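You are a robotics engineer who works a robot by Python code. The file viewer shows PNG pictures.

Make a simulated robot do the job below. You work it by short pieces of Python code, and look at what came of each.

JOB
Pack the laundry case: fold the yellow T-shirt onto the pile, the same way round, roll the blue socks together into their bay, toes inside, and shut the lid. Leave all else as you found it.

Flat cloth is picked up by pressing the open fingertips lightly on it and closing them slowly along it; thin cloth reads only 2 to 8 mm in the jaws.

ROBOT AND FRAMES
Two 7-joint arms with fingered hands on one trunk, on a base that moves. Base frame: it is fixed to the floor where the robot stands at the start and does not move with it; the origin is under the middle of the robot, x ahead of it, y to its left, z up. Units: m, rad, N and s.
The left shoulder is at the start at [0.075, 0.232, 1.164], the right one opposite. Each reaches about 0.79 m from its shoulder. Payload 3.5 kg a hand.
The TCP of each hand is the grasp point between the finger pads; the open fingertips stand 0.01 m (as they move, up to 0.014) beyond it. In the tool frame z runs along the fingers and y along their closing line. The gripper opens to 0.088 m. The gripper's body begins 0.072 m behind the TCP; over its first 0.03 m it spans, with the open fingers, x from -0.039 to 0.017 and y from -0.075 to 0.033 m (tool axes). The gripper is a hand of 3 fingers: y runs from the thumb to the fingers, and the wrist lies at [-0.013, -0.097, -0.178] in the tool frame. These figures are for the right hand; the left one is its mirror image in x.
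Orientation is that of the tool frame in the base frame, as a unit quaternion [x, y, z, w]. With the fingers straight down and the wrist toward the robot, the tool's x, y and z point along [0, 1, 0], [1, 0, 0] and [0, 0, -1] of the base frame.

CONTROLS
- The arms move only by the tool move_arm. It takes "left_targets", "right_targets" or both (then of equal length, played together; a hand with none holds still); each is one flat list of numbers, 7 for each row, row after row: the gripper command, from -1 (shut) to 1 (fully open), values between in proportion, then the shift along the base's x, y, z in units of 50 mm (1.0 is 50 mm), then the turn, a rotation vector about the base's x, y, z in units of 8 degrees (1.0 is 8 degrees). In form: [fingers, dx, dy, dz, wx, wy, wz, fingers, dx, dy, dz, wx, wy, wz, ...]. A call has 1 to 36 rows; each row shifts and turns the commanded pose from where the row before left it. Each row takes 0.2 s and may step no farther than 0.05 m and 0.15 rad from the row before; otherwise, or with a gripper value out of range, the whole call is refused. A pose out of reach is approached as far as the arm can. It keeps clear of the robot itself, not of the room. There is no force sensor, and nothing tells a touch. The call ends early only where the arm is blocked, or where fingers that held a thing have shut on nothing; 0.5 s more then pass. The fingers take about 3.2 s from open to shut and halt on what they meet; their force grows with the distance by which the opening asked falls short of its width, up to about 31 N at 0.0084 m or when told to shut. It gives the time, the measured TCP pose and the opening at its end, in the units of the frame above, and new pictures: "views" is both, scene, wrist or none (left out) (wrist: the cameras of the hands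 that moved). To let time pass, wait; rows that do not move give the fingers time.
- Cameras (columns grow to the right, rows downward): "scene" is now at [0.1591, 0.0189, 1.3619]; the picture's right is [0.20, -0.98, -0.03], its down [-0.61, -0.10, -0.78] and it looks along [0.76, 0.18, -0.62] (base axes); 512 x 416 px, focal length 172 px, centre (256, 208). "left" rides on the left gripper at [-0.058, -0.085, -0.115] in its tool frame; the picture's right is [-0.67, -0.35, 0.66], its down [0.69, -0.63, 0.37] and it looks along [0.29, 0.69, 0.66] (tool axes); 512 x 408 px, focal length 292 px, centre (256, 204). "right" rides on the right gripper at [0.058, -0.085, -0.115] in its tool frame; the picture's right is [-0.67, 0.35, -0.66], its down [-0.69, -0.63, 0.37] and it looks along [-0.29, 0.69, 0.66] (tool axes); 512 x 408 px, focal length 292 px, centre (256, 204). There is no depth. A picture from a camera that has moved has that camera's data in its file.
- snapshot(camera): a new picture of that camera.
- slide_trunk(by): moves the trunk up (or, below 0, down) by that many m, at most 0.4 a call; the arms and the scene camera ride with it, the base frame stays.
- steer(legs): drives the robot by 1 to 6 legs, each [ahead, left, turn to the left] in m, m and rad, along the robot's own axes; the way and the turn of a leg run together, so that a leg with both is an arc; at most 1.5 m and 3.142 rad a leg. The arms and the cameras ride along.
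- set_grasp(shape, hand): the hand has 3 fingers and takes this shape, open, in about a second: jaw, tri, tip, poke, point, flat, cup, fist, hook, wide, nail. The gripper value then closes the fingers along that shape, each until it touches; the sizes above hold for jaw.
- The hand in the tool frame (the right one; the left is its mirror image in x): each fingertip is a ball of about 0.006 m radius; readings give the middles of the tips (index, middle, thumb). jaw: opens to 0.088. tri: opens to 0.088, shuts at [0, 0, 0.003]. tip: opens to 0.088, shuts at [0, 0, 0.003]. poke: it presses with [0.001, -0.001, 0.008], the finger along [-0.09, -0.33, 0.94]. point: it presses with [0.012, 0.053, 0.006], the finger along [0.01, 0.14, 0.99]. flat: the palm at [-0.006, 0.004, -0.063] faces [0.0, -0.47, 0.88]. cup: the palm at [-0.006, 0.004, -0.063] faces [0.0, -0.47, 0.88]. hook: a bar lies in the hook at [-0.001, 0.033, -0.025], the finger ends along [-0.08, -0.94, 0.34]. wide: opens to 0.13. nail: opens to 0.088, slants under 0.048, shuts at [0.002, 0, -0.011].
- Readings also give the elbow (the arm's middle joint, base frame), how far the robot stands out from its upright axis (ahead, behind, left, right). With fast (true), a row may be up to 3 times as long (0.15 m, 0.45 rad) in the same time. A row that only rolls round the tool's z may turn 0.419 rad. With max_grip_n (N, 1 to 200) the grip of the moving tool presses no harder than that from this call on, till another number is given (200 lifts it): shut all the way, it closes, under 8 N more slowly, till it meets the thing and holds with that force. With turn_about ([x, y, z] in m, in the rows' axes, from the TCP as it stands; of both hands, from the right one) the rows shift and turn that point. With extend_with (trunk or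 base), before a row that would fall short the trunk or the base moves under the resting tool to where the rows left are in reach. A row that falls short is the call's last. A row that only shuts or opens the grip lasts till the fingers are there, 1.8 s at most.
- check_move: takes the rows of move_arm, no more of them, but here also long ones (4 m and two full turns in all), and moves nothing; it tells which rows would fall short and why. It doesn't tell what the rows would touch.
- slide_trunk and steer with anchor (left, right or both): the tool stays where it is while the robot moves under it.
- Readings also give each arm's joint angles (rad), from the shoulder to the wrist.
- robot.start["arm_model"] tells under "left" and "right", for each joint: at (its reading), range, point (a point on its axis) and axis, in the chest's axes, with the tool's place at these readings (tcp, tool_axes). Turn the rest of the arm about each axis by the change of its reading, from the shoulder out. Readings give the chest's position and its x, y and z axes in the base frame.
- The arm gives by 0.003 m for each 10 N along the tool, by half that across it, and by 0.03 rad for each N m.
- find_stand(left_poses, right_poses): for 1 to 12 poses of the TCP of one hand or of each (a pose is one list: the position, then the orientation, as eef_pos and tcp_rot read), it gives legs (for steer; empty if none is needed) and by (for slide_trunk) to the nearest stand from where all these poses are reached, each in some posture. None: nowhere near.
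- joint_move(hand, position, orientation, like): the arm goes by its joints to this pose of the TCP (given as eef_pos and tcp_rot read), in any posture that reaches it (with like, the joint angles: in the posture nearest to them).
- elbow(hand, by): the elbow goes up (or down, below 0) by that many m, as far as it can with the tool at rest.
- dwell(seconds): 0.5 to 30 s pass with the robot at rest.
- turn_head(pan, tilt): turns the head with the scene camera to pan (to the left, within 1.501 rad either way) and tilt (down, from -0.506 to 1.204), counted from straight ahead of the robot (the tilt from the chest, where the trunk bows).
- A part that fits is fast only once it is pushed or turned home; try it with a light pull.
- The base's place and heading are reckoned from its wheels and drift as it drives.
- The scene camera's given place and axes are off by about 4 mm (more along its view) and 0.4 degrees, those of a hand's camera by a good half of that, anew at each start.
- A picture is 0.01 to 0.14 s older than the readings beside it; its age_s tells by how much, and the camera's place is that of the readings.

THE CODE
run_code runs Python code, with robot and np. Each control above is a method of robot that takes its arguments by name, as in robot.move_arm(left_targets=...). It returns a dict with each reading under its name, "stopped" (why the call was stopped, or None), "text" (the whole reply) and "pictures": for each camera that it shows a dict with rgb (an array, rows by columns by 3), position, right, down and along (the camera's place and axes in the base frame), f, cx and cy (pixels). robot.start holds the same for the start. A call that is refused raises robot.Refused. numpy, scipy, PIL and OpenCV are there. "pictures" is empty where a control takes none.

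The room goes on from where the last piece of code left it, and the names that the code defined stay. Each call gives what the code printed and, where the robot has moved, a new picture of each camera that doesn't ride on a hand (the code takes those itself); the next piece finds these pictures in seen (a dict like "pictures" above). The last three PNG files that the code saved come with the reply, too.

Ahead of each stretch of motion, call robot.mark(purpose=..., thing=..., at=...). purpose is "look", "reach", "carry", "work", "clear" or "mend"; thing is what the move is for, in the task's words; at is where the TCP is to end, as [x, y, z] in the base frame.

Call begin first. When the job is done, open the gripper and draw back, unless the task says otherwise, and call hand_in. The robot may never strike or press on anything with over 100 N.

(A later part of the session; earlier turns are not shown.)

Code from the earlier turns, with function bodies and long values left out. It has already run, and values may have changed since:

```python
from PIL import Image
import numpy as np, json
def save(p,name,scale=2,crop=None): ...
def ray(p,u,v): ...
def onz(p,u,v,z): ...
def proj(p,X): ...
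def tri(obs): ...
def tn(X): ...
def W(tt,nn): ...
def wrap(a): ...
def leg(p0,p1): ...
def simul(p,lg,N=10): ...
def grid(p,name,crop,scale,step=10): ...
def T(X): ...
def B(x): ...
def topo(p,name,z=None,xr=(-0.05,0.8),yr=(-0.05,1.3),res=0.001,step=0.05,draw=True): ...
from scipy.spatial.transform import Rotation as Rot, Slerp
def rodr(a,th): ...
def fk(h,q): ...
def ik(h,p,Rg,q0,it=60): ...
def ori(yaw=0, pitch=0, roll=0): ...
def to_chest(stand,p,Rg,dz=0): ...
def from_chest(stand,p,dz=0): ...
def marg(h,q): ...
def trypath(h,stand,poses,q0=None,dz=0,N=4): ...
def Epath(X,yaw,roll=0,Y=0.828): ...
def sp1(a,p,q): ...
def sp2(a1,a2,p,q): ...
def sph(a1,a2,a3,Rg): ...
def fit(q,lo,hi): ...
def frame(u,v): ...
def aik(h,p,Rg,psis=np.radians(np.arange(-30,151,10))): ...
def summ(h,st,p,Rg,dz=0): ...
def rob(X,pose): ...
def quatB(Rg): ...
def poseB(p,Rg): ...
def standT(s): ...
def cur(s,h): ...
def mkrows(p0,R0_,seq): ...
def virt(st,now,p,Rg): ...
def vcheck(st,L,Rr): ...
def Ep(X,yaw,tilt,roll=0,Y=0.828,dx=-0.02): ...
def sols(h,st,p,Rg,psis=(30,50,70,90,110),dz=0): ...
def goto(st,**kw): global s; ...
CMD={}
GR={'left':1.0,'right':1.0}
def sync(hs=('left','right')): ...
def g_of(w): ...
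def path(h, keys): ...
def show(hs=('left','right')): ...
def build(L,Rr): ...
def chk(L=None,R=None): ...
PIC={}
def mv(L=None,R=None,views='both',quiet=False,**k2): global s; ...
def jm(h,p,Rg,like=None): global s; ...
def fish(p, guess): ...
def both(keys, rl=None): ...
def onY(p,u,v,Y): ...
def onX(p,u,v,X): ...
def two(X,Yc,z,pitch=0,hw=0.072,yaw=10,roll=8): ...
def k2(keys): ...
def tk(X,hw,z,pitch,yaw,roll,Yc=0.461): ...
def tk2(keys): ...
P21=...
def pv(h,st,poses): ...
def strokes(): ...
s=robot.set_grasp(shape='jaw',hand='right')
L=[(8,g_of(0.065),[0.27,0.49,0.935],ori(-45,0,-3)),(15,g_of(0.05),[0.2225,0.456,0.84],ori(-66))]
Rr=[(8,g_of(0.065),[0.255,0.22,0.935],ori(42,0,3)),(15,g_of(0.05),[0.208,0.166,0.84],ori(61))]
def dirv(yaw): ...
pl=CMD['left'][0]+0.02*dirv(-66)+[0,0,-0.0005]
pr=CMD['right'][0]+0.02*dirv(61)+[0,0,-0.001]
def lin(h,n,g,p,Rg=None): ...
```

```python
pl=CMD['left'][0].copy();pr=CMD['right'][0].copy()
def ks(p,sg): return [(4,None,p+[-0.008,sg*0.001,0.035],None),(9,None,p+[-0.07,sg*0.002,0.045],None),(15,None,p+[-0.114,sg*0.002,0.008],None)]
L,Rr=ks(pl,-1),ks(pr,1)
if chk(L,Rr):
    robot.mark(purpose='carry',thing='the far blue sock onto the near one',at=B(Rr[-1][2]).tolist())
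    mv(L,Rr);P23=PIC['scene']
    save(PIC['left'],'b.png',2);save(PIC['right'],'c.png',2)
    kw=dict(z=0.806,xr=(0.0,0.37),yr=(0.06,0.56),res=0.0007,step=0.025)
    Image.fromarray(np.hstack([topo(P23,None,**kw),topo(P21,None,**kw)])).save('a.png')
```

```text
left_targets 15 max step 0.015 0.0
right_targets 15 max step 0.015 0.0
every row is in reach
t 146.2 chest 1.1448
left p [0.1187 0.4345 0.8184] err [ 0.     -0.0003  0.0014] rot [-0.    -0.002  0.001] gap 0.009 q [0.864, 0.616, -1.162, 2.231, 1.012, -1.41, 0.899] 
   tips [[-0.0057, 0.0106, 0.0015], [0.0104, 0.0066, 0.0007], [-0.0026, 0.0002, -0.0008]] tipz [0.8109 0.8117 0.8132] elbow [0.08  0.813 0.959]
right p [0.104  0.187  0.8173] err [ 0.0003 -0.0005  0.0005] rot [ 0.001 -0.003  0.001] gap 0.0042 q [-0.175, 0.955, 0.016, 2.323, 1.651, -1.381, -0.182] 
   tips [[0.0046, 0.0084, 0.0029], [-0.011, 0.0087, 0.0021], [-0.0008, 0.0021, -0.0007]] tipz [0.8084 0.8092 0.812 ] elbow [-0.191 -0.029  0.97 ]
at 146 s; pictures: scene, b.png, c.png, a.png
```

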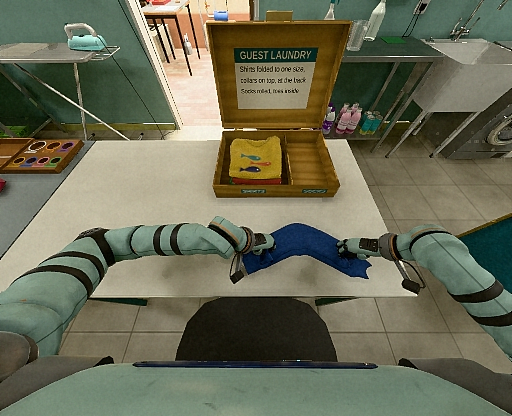

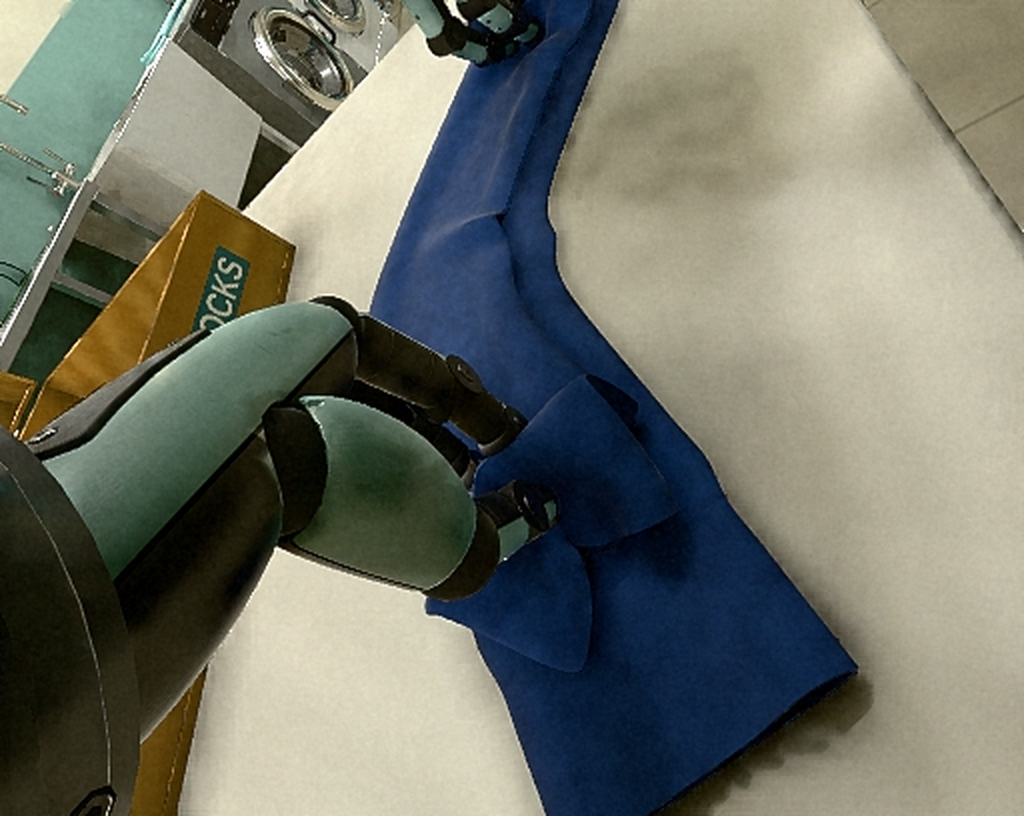

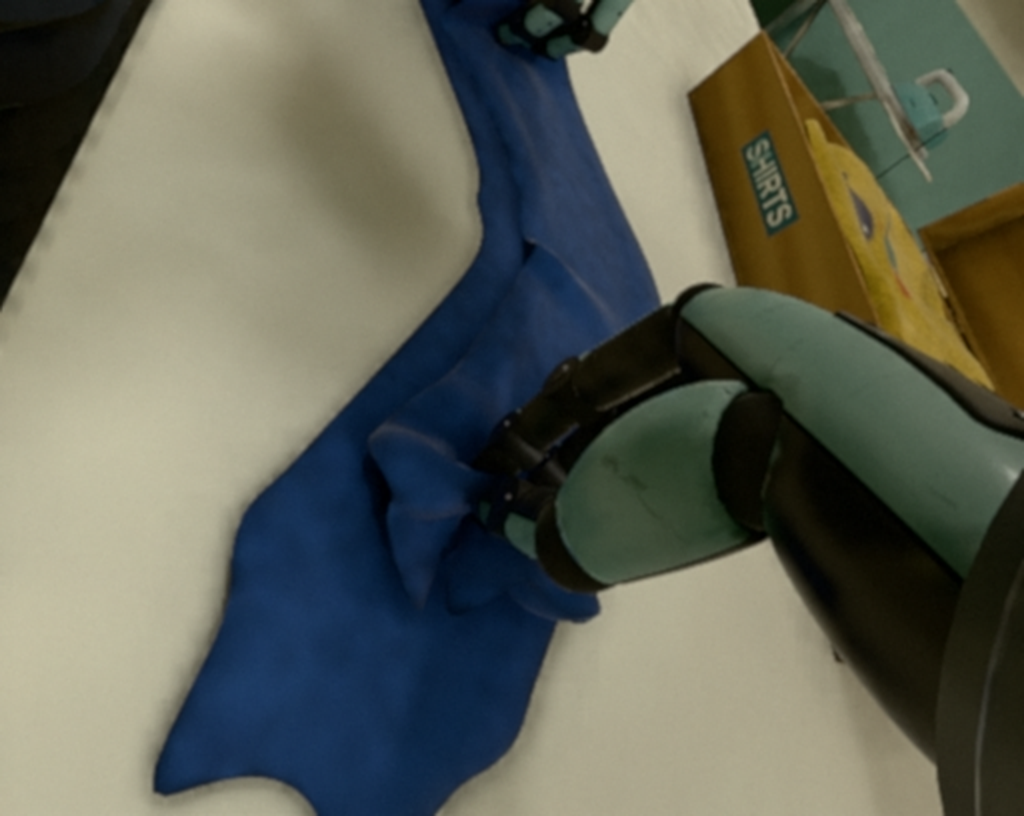

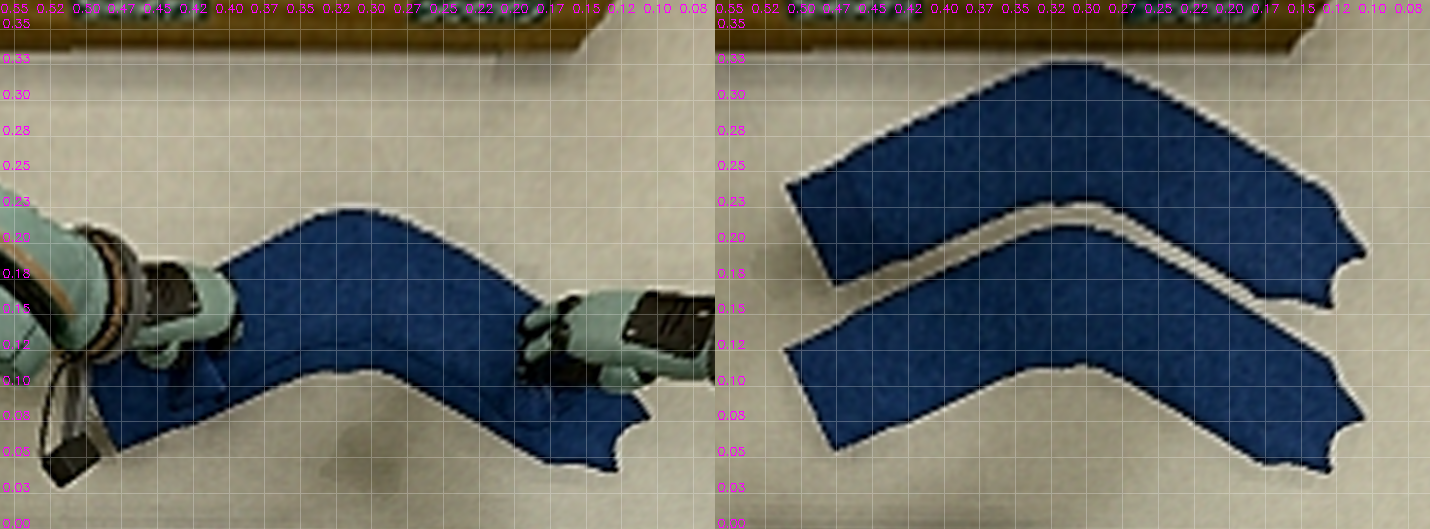

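```python
pl=CMD['left'][0].copy();pr=CMD['right'][0].copy();dl=dirv(-66);dr=dirv(61)
pl[2]=0.8175;pr[2]=0.818
def ks(p,d): return [(2,None,p+[-0.005,0,0],None),(9,g_of(0.035),p+[-0.005,0,0.001]-0.014*d,None),(15,None,p+[-0.003,0,0.002]-0.06*d,None),(20,None,p+[0.0,0,0.045]-0.075*d,None)]
L,Rr=ks(pl,dl),ks(pr,dr)
if chk(L,Rr):
    robot.mark(purpose='clear',thing='the stacked blue socks',at=B(Rr[-1][2]).tolist())
    mv(L,Rr);P24,l24,r24=PIC['scene'],PIC['left'],PIC['right']
    save(PIC['left'],'b.png',2);save(PIC['right'],'c.png',2)
    kw=dict(z=0.806,xr=(0.0,0.27),yr=(0.06,0.56),res=0.0007,step=0.025)
    Image.fromarray(np.vstack([np.hstack([topo(l24,None,**kw),topo(r24,None,**kw)]),np.hstack([topo(P24,None,**kw),topo(P21,None,**kw)])])).save('a.png')
```

```text
left_targets 20 max step 0.012 0.0
right_targets 20 max step 0.012 0.0
every row is in reach
t 151.5 chest 1.1452
left p [0.0875 0.5023 0.8626] err [-0.0006 -0.0009  0.0001] rot [0.    0.    0.001] gap 0.0326 q [0.611, 0.735, -0.86, 2.51, 1.211, -1.656, 0.829] 
   tips [[-0.005, 0.0233, 0.0026], [0.0085, 0.0229, 0.0027], [0.0007, -0.0242, 0.0032]] tipz [0.854  0.8539 0.8534] elbow [0.018 0.863 0.94 ]
right p [0.0678 0.1215 0.8626] err [ 0.0004 -0.0004 -0.0004] rot [ 0.001 -0.003  0.001] gap 0.0339 q [-0.459, 1.056, 0.389, 2.34, 1.963, -1.395, -0.37] 
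   tips [[0.0051, 0.0232, 0.0038], [-0.0083, 0.0244, 0.0047], [-0.0004, -0.0235, 0.0018]] tipz [0.8528 0.852  0.8548] elbow [-0.246 -0.046  1.026]
at 151 s; pictures: scene, b.png, c.png, a.png
```

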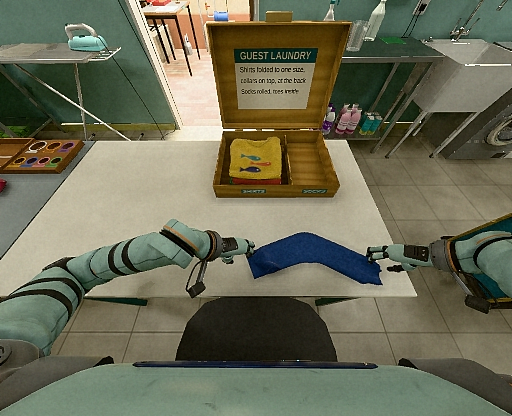

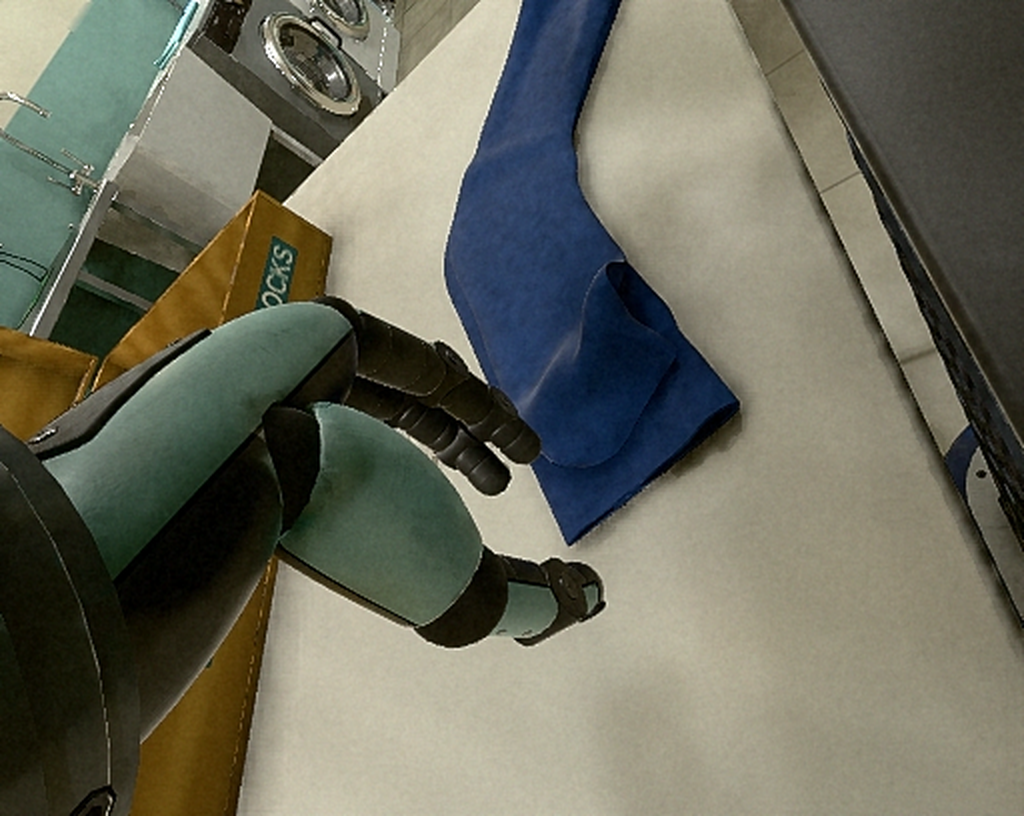

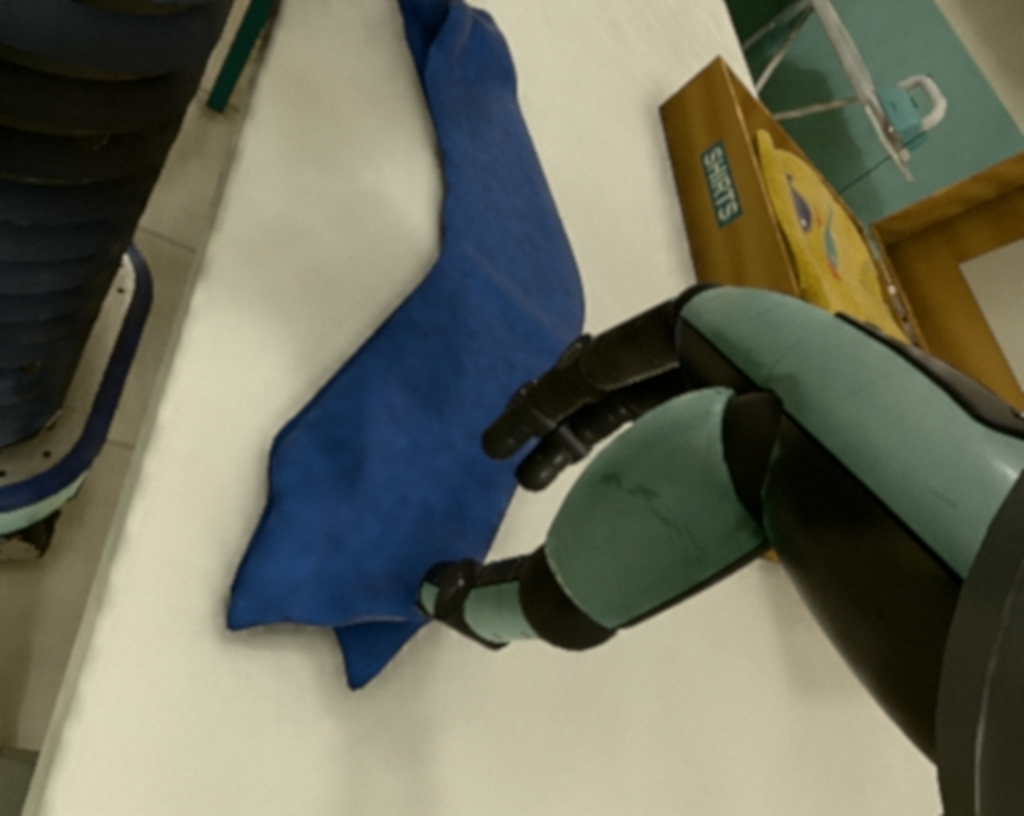

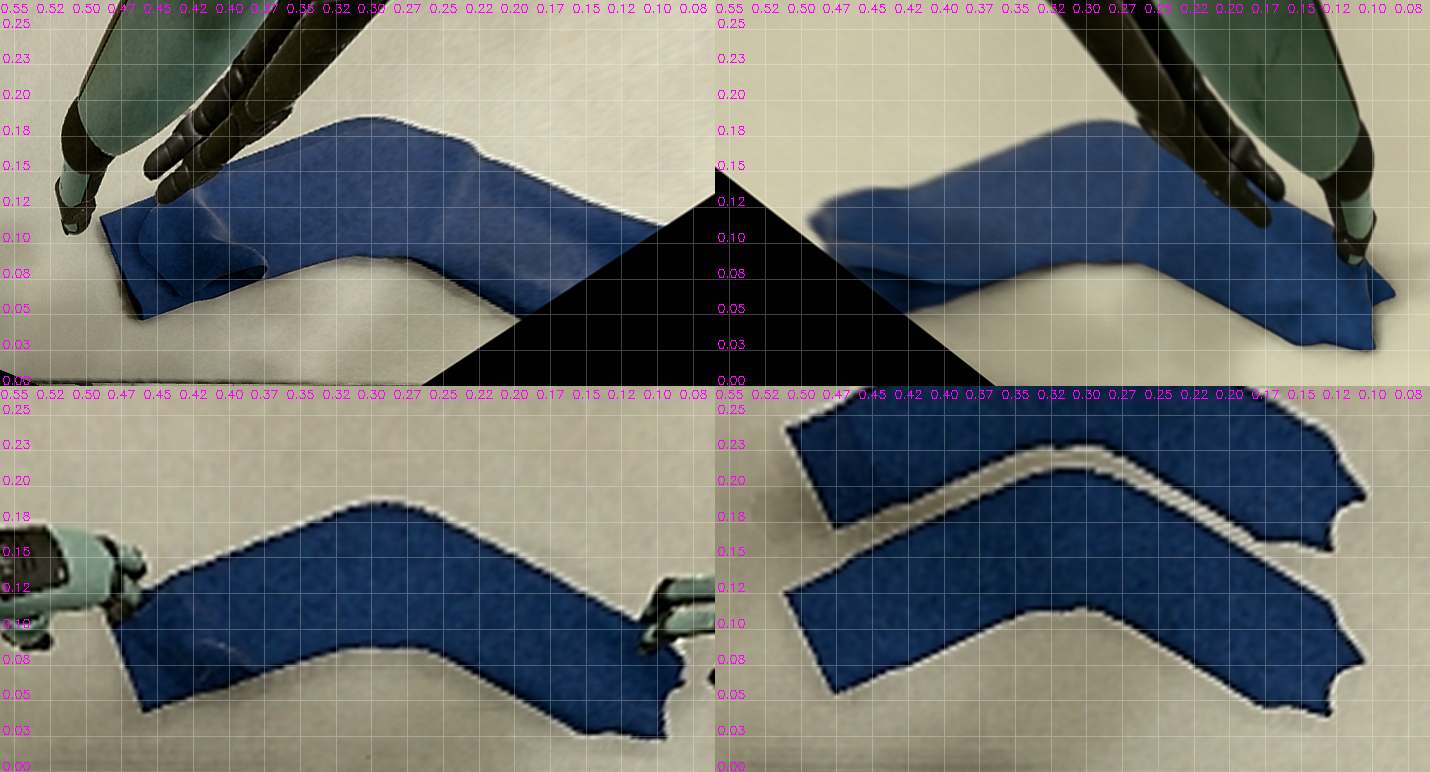

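```python
sync()
RO=np.array([0.053,0.103,0]);RY=62.0
def rp(s_,z,lat=0,o=None,yaw=None):
    o=RO if o is None else o;yaw=RY if yaw is None else yaw
    return o+s_*dirv(yaw)+lat*dirv(yaw+90)+[0,0,z]
Rr=[(4,g_of(0.04),rp(0.034,0.83),ori(RY)),(8,None,rp(0.035,0.8115),None)]
robot.mark(purpose='reach',thing='the toes of the blue socks',at=B(Rr[-1][2]).tolist())
mv(None,Rr,views='wrist');save(PIC['right'],'c.png',2)
```

```text
t 153.5 chest 1.1446
right p [0.0692 0.1339 0.813 ] err [-0.0002  0.      0.0015] rot [ 0.003 -0.002 -0.   ] gap 0.0387 q [-0.398, 0.953, 0.223, 2.278, 1.819, -1.374, -0.445] 
   tips [[0.0062, 0.0253, 0.0037], [-0.0091, 0.0254, 0.003], [0.0004, -0.0261, 0.0026]] tipz [0.8034 0.8041 0.8043] elbow [-0.245 -0.029  0.992]
at 153 s; pictures: scene, c.png
```

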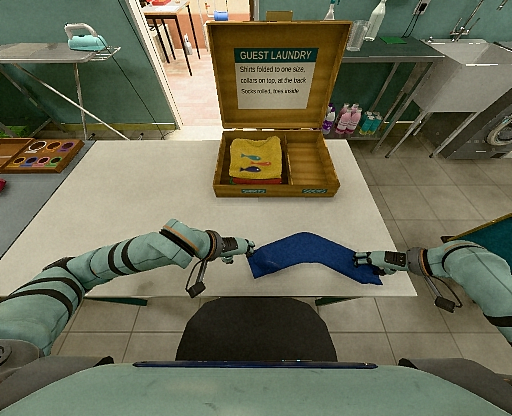

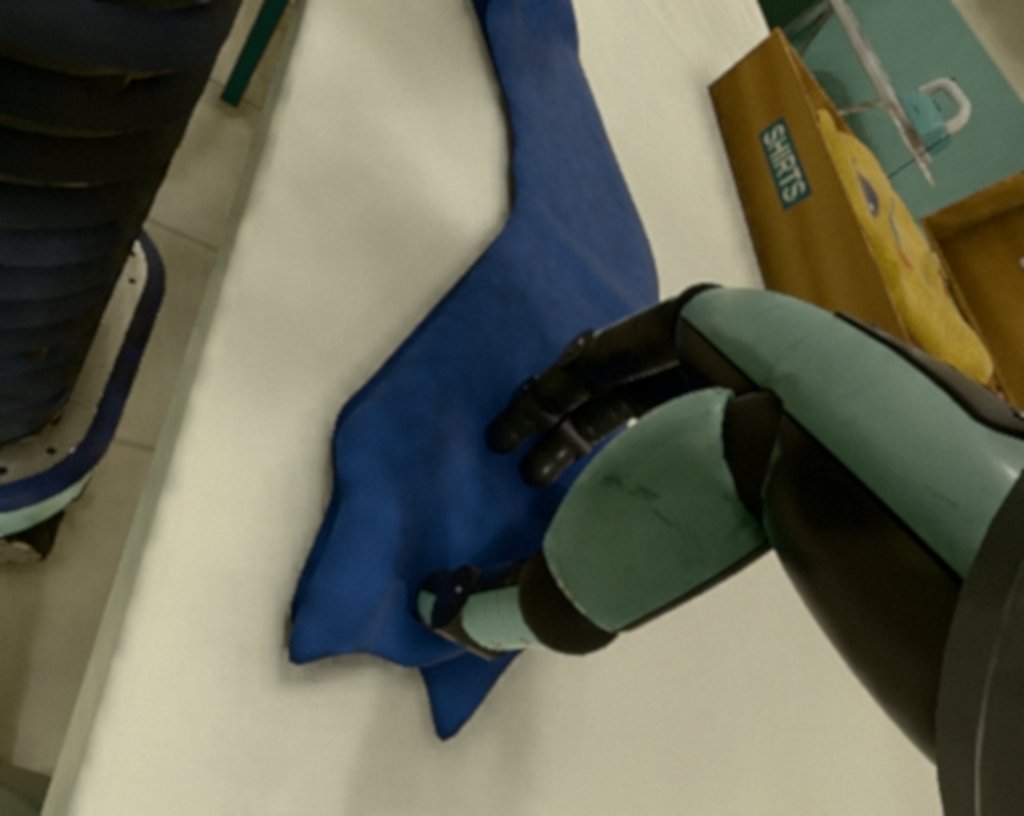

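```python
robot.mark(purpose='work',thing='roll the blue socks from the toes',at=B(rp(0.04,0.811)).tolist())
mv(None,lin('right',10,-1,rp(0.04,0.8105))+[(12,-1,None,None)],max_grip_n=12)
def look(lcrop=None):
    global lcam
    lcam=robot.snapshot(camera='left')['pictures']['left']
    p=cur(s,'right')[0]
    def zoom(pic,half,sc):
        u,v=proj(pic,B(p));u,v=int(u),int(v);im=Image.fromarray(pic['rgb']).crop((u-half,v-half,u+half,v+half)).resize((2*half*sc,2*half*sc),Image.BICUBIC)
        return (255*(np.array(im)/255.)**0.65).astype(np.uint8)
    Image.fromarray(np.hstack([zoom(PIC['scene'],45,8),zoom(lcam,90,4)])).save('a.png')
    im=Image.fromarray(PIC['right']['rgb']).resize((1024,816),Image.BICUBIC);Image.fromarray((255*(np.array(im)/255.)**0.65).astype(np.uint8)).save('c.png')
look()
```

```text
t 156.5 chest 1.1446
right p [0.0718 0.1383 0.8121] err [-0.     -0.0001  0.0016] rot [ 0.002 -0.001 -0.   ] gap 0.0112 q [-0.38, 0.955, 0.204, 2.283, 1.801, -1.372, -0.424] 
   tips [[0.0065, 0.0079, 0.0022], [-0.0094, 0.0104, 0.0018], [0.0012, -0.0058, 0.0016]] tipz [0.8039 0.8043 0.8045] elbow [-0.241 -0.029  0.99 ]
at 157 s; pictures: scene, a.png, c.png
```

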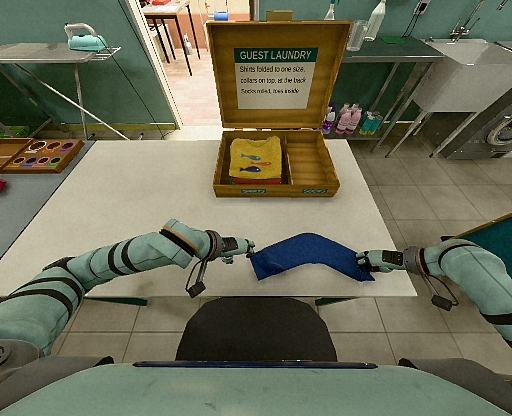

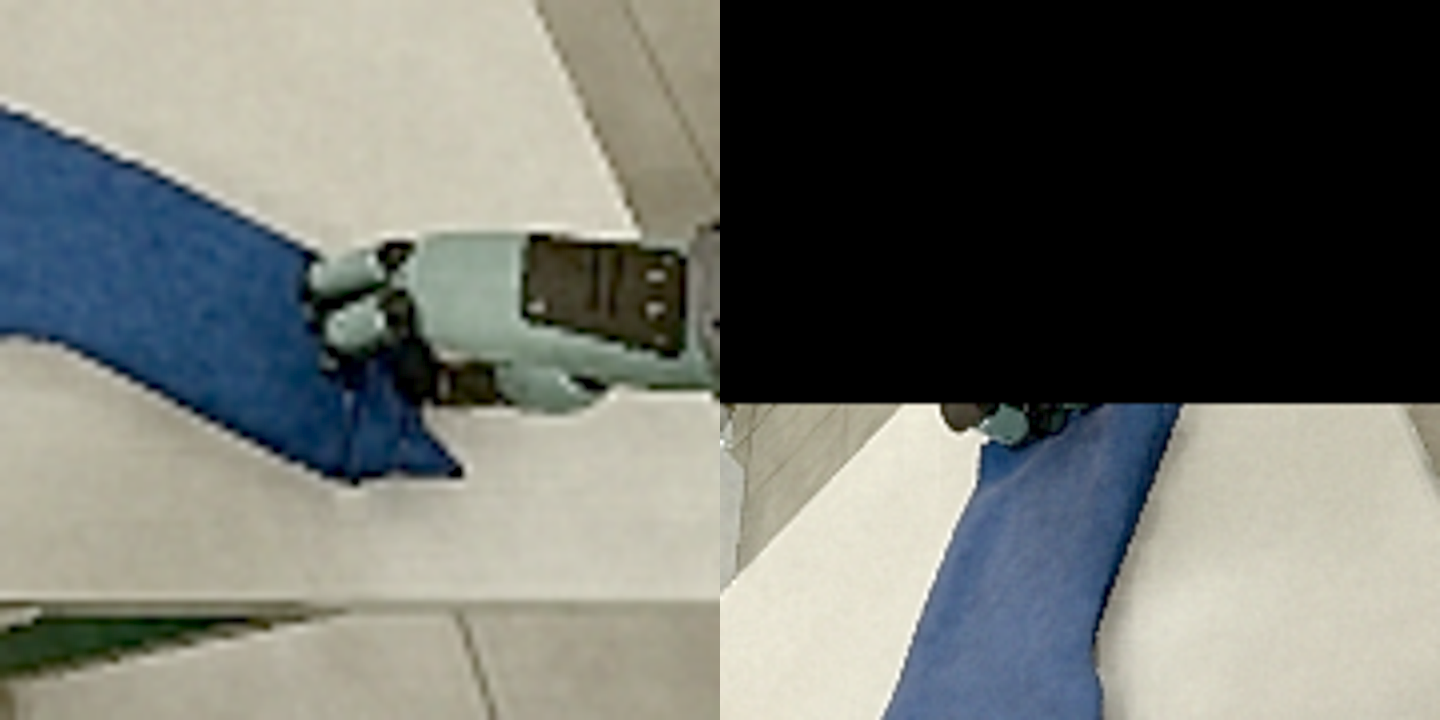

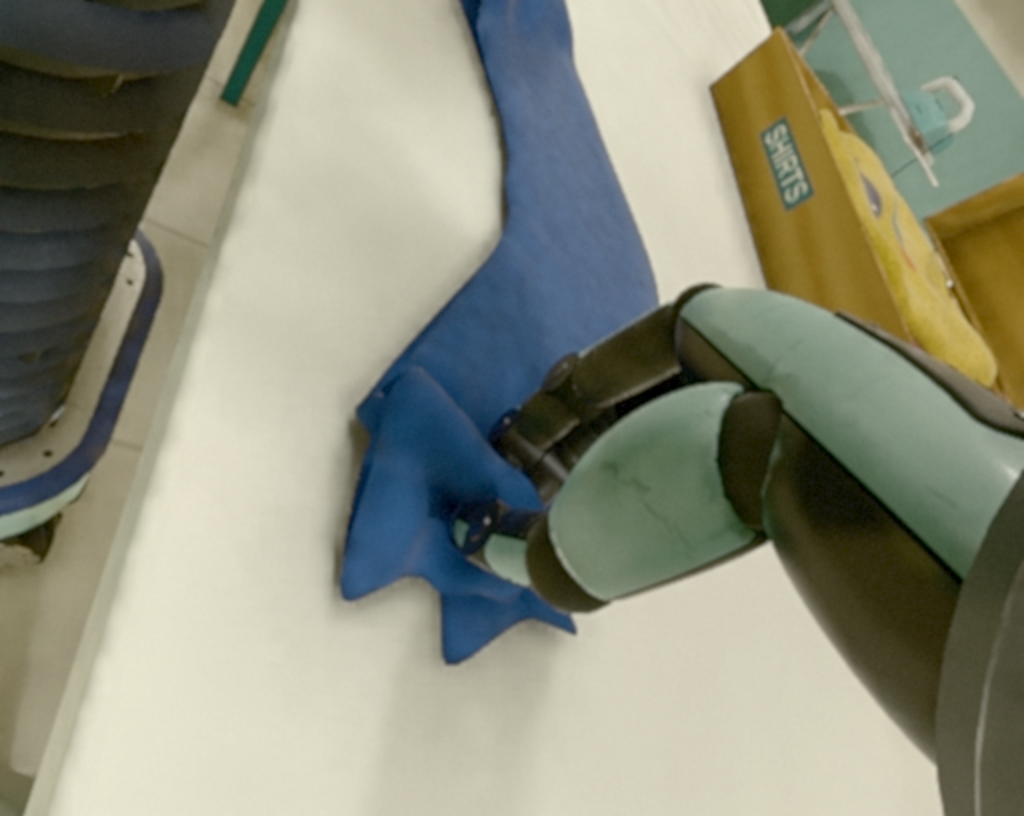

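```python
Rr=[(4,None,rp(0.043,0.831),ori(RY,-15)),(9,None,rp(0.062,0.843),ori(RY,-42)),(13,None,rp(0.082,0.838),ori(RY,-60))]
if chk(None,Rr):
    robot.mark(purpose='work',thing='roll the blue socks from the toes',at=B(Rr[-1][2]).tolist())
    mv(None,Rr);look()
```

```text
right_targets 13 max step 0.006 0.094
every row is in reach
t 159.7 chest 1.1451
right p [0.0909 0.1752 0.8388] err [-0.0006 -0.0002  0.0008] rot [ 0.003 -0.001  0.001] gap 0.0058 q [0.93, 1.079, -1.124, 2.222, 2.119, -2.379, 1.127] 
   tips [[0.0054, 0.0072, 0.003], [-0.0093, 0.0073, 0.0016], [0.0004, -0.0073, 0.0006]] tipz [0.8251 0.8257 0.8388] elbow [ 0.05  -0.005  1.052]
at 160 s; pictures: scene, a.png, c.png
```

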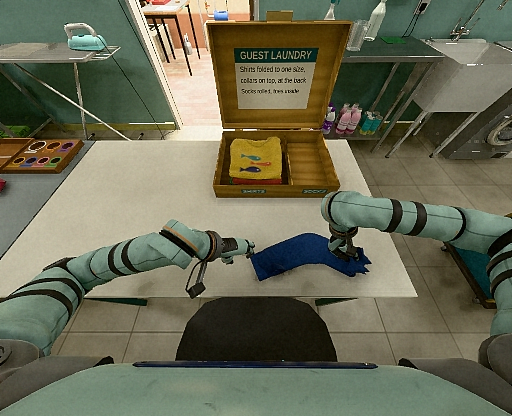

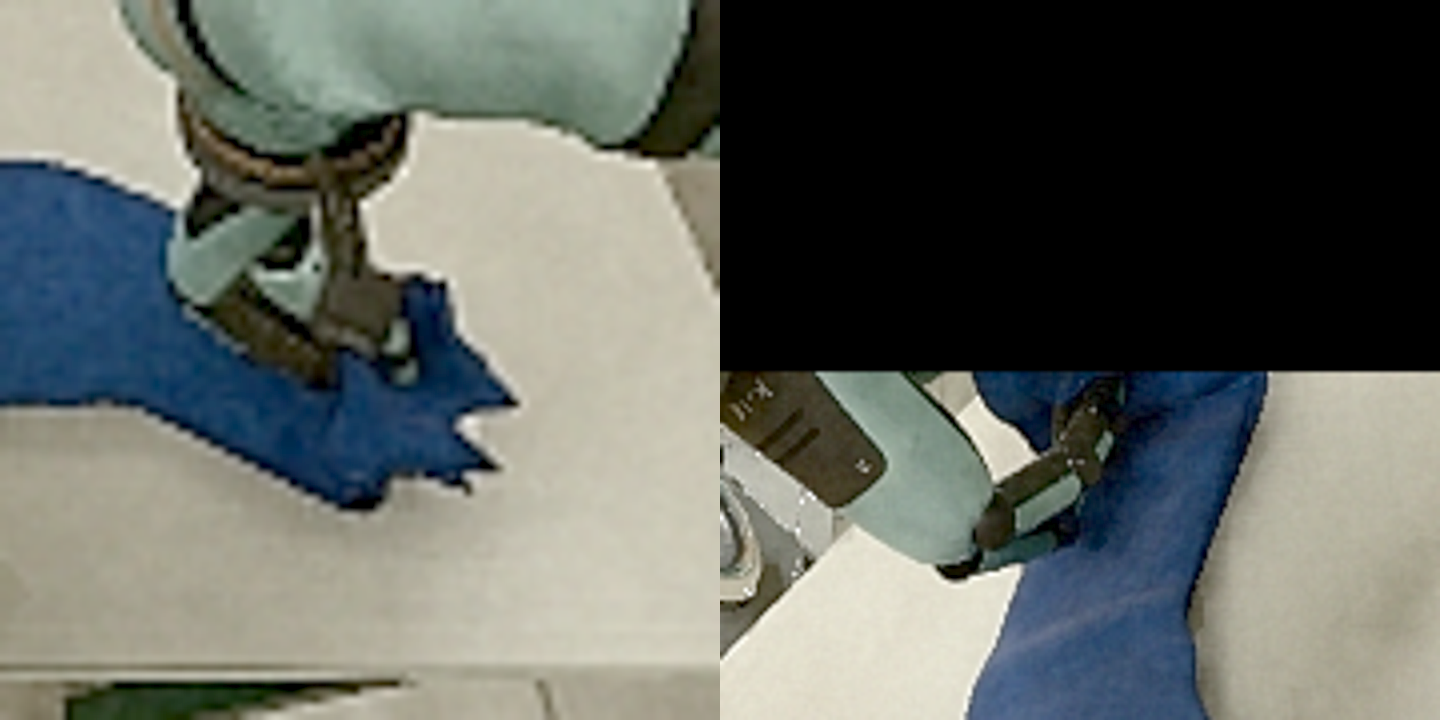

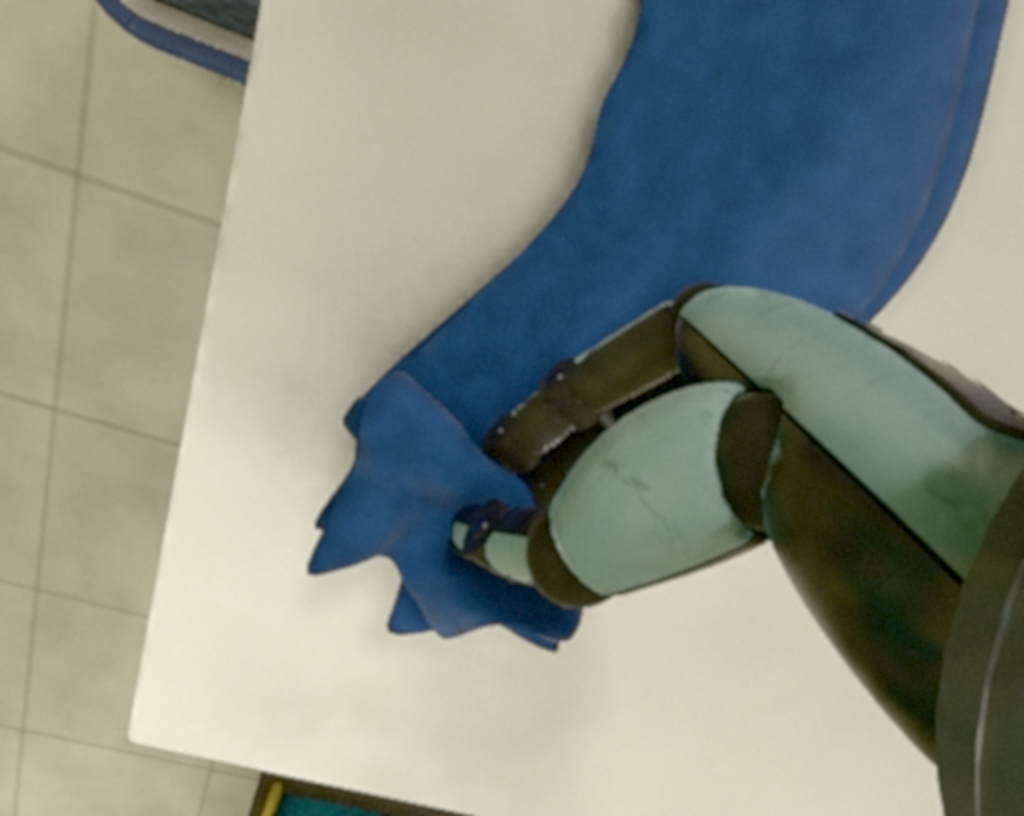

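```python
Rr=[(4,g_of(0.02),rp(0.084,0.843),None),(9,g_of(0.03),rp(0.112,0.862),None),(14,None,rp(0.09,0.89),ori(RY,-30)),(20,None,rp(0.035,0.885),ori(RY,5))]
if chk(None,Rr):
    robot.mark(purpose='reach',thing='the toes of the blue socks, from behind',at=B(Rr[-1][2]).tolist())
    mv(None,Rr);look();r25=PIC['right'];P25=PIC['scene'];l25=lcam
```

```text
right_targets 20 max step 0.012 0.105
every row is in reach
t 164.5 chest 1.1444
right p [0.0688 0.1337 0.8856] err [-0.0006 -0.0002  0.0006] rot [0.006 0.004 0.002] gap 0.0288 q [-0.368, 0.88, 0.483, 2.365, 2.101, -1.637, -0.29] 
   tips [[0.0047, 0.0215, 0.0036], [-0.0093, 0.0204, 0.0039], [-0.0011, -0.0203, 0.002]] tipz [0.878  0.8775 0.8758] elbow [-0.245 -0.02   0.978]
at 164 s; pictures: scene, a.png, c.png
```

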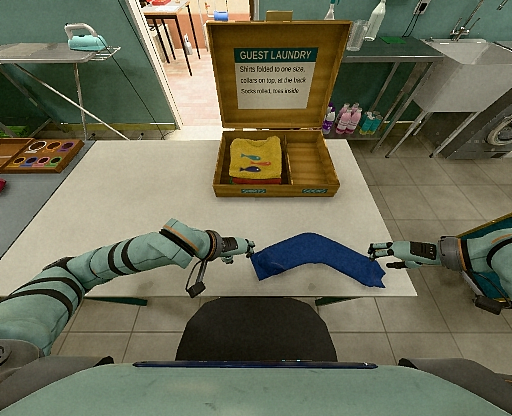

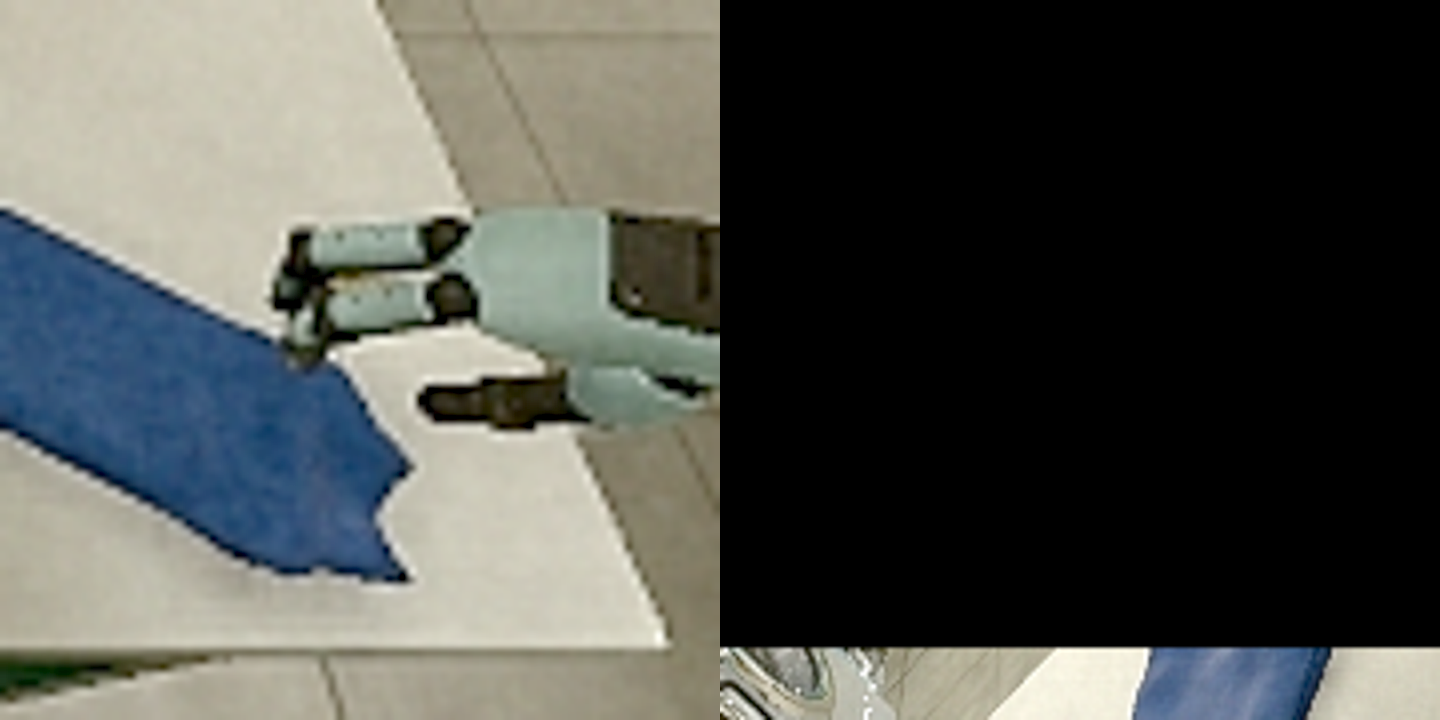

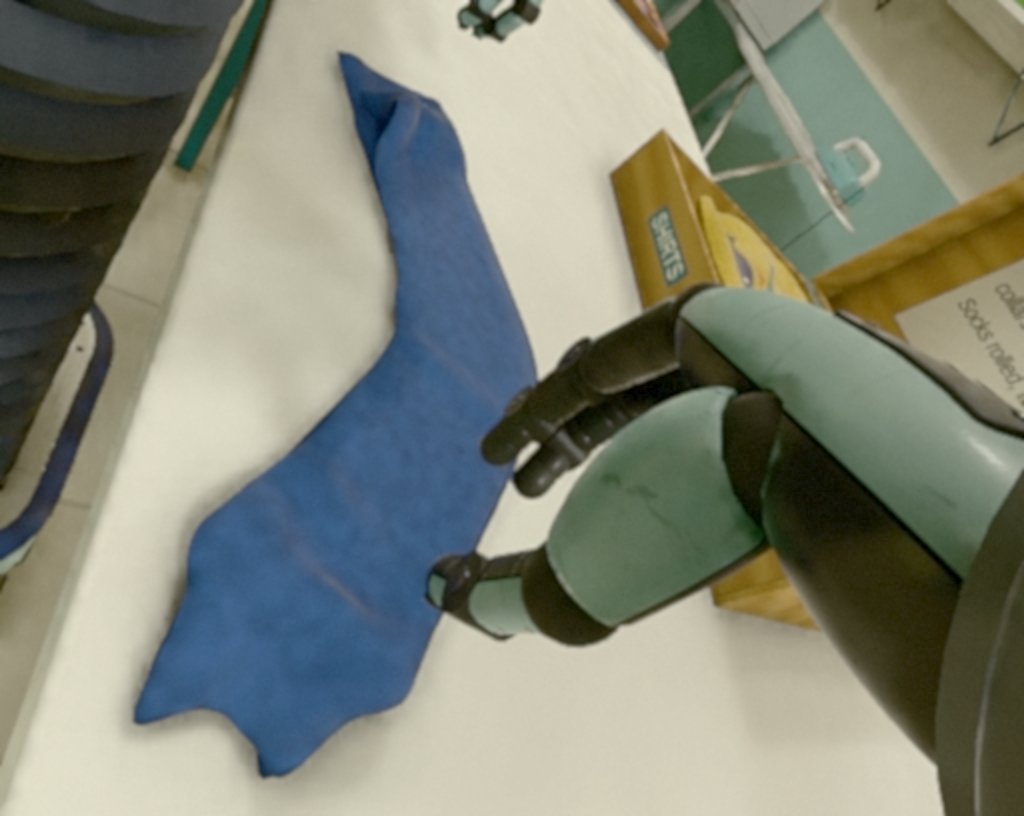

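```python
sync()
kw=dict(z=0.806,xr=(0.0,0.22),yr=(0.04,0.36),res=0.0005,step=0.02)
Image.fromarray(np.hstack([topo(r25,None,**kw),topo(P25,None,**kw)])).save('a.png')
print([T(onz(r25,u/2,v/2,0.805))[:2] for u,v in[(135,718),(225,715),(265,775),(405,703),(198,525),(392,340),(520,455)]])
Rr=[(1,None,[0.075,0.14,0.812],ori(62)),(2,None,[0.12,0.18,0.95],ori(75,0,-5)),(3,None,[0.19,0.21,1.2],ori(90,0,-16)),(4,None,[0.19,0.37,1.0],ori(96,-5,-10)),(5,None,[0.19,0.52,0.85],ori(107,-10)),(6,None,[0.2,0.48,0.83],ori(107,50))]
print(robot.check_move(right_targets=mkrows(*CMD['right'],[(-1,k[2],k[3]) for k in Rr]),left_targets=mkrows(*CMD['left'],[(0,[0.15,0.66,0.88],ori(-73,15))]*6))['text'])
print(ori(90,0,-16))
```

```text
[array([0.0182, 0.0955]), array([0.0405, 0.0964]), array([0.0543, 0.0816]), array([0.1001, 0.1007]), array([0.0222, 0.1482]), array([0.086 , 0.2534]), array([0.1659, 0.2177])]
every row is in reach
left fingertips at the last pose, as now bent (base frame): [[1.109, 0.189, 0.883], [1.101, 0.178, 0.883], [1.143, 0.158, 0.871]]
right fingertips at the last pose, as now bent (base frame): [[0.992, 0.279, 0.844], [0.985, 0.268, 0.843], [0.966, 0.291, 0.812]]
[[-0.9613  0.      0.2756]
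 [ 0.      1.     -0.    ]
 [-0.2756  0.     -0.9613]]
at 164 s; pictures: scene, a.png
```

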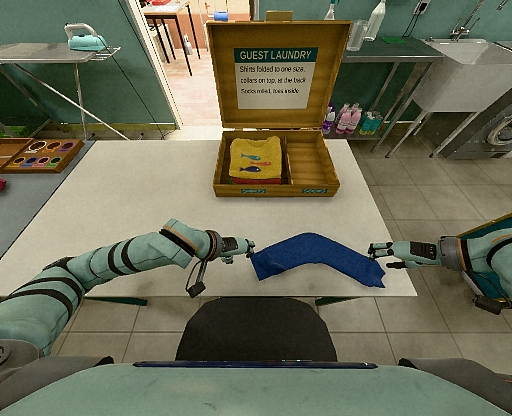

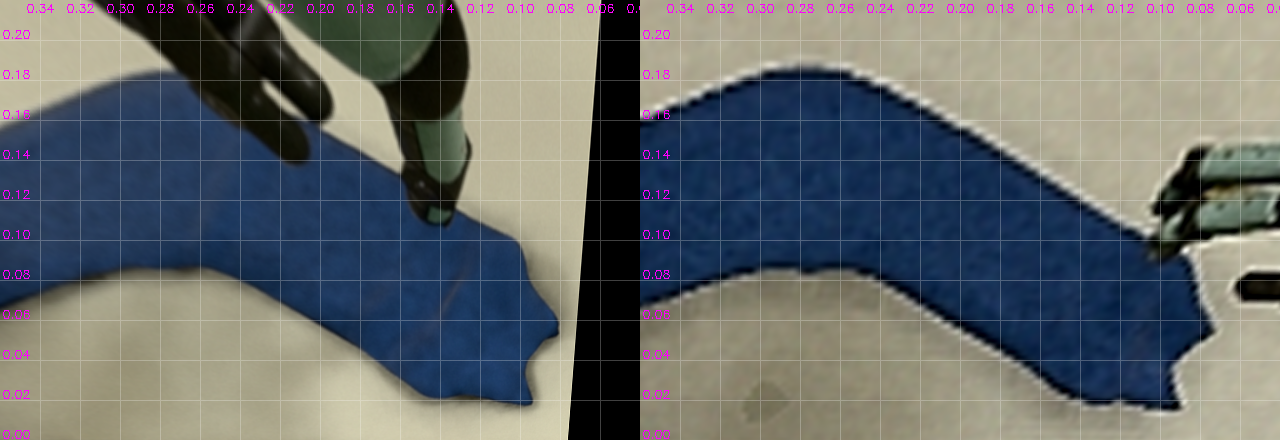

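```python
RO=np.array([0.044,0.095,0]);RY=60.0
Rr=[(5,g_of(0.04),rp(0.036,0.83),ori(RY)),(9,None,rp(0.036,0.8105),None),(10,None,None,None)]
robot.mark(purpose='mend',thing='the toes of the blue socks',at=B(Rr[1][2]).tolist())
mv(None,Rr,views='none')
robot.mark(purpose='work',thing='pinch the toes of the blue socks',at=B(rp(0.04,0.811)).tolist())
mv(None,lin('right',10,-1,rp(0.04,0.810))+[(12,-1,None,None)],max_grip_n=12);look()
```

```text
t 167.0 chest 1.1453
right p [0.0624 0.1265 0.8127] err [0.0004 0.0003 0.0022] rot [-0.003 -0.005  0.001] gap 0.0397 q [-0.374, 0.721, 0.339, 2.292, 1.841, -1.656, -0.384] 
   tips [[0.0044, 0.026, 0.0037], [-0.0103, 0.0254, 0.0032], [0.0004, -0.0267, 0.0028]] tipz [0.803  0.8036 0.8039] elbow [-0.26   0.014  0.944]
t 170.2 chest 1.1453
right p [0.0648 0.1298 0.8115] err [0.0008 0.0001 0.0015] rot [-0.006 -0.001 -0.001] gap 0.0128 q [-0.361, 0.723, 0.321, 2.293, 1.826, -1.655, -0.368] 
   tips [[0.0052, 0.0093, 0.0023], [-0.009, 0.0114, 0.0021], [0.0007, -0.0069, 0.0003]] tipz [0.8031 0.8034 0.8052] elbow [-0.256  0.014  0.943]
at 170 s; pictures: scene, a.png, c.png
```

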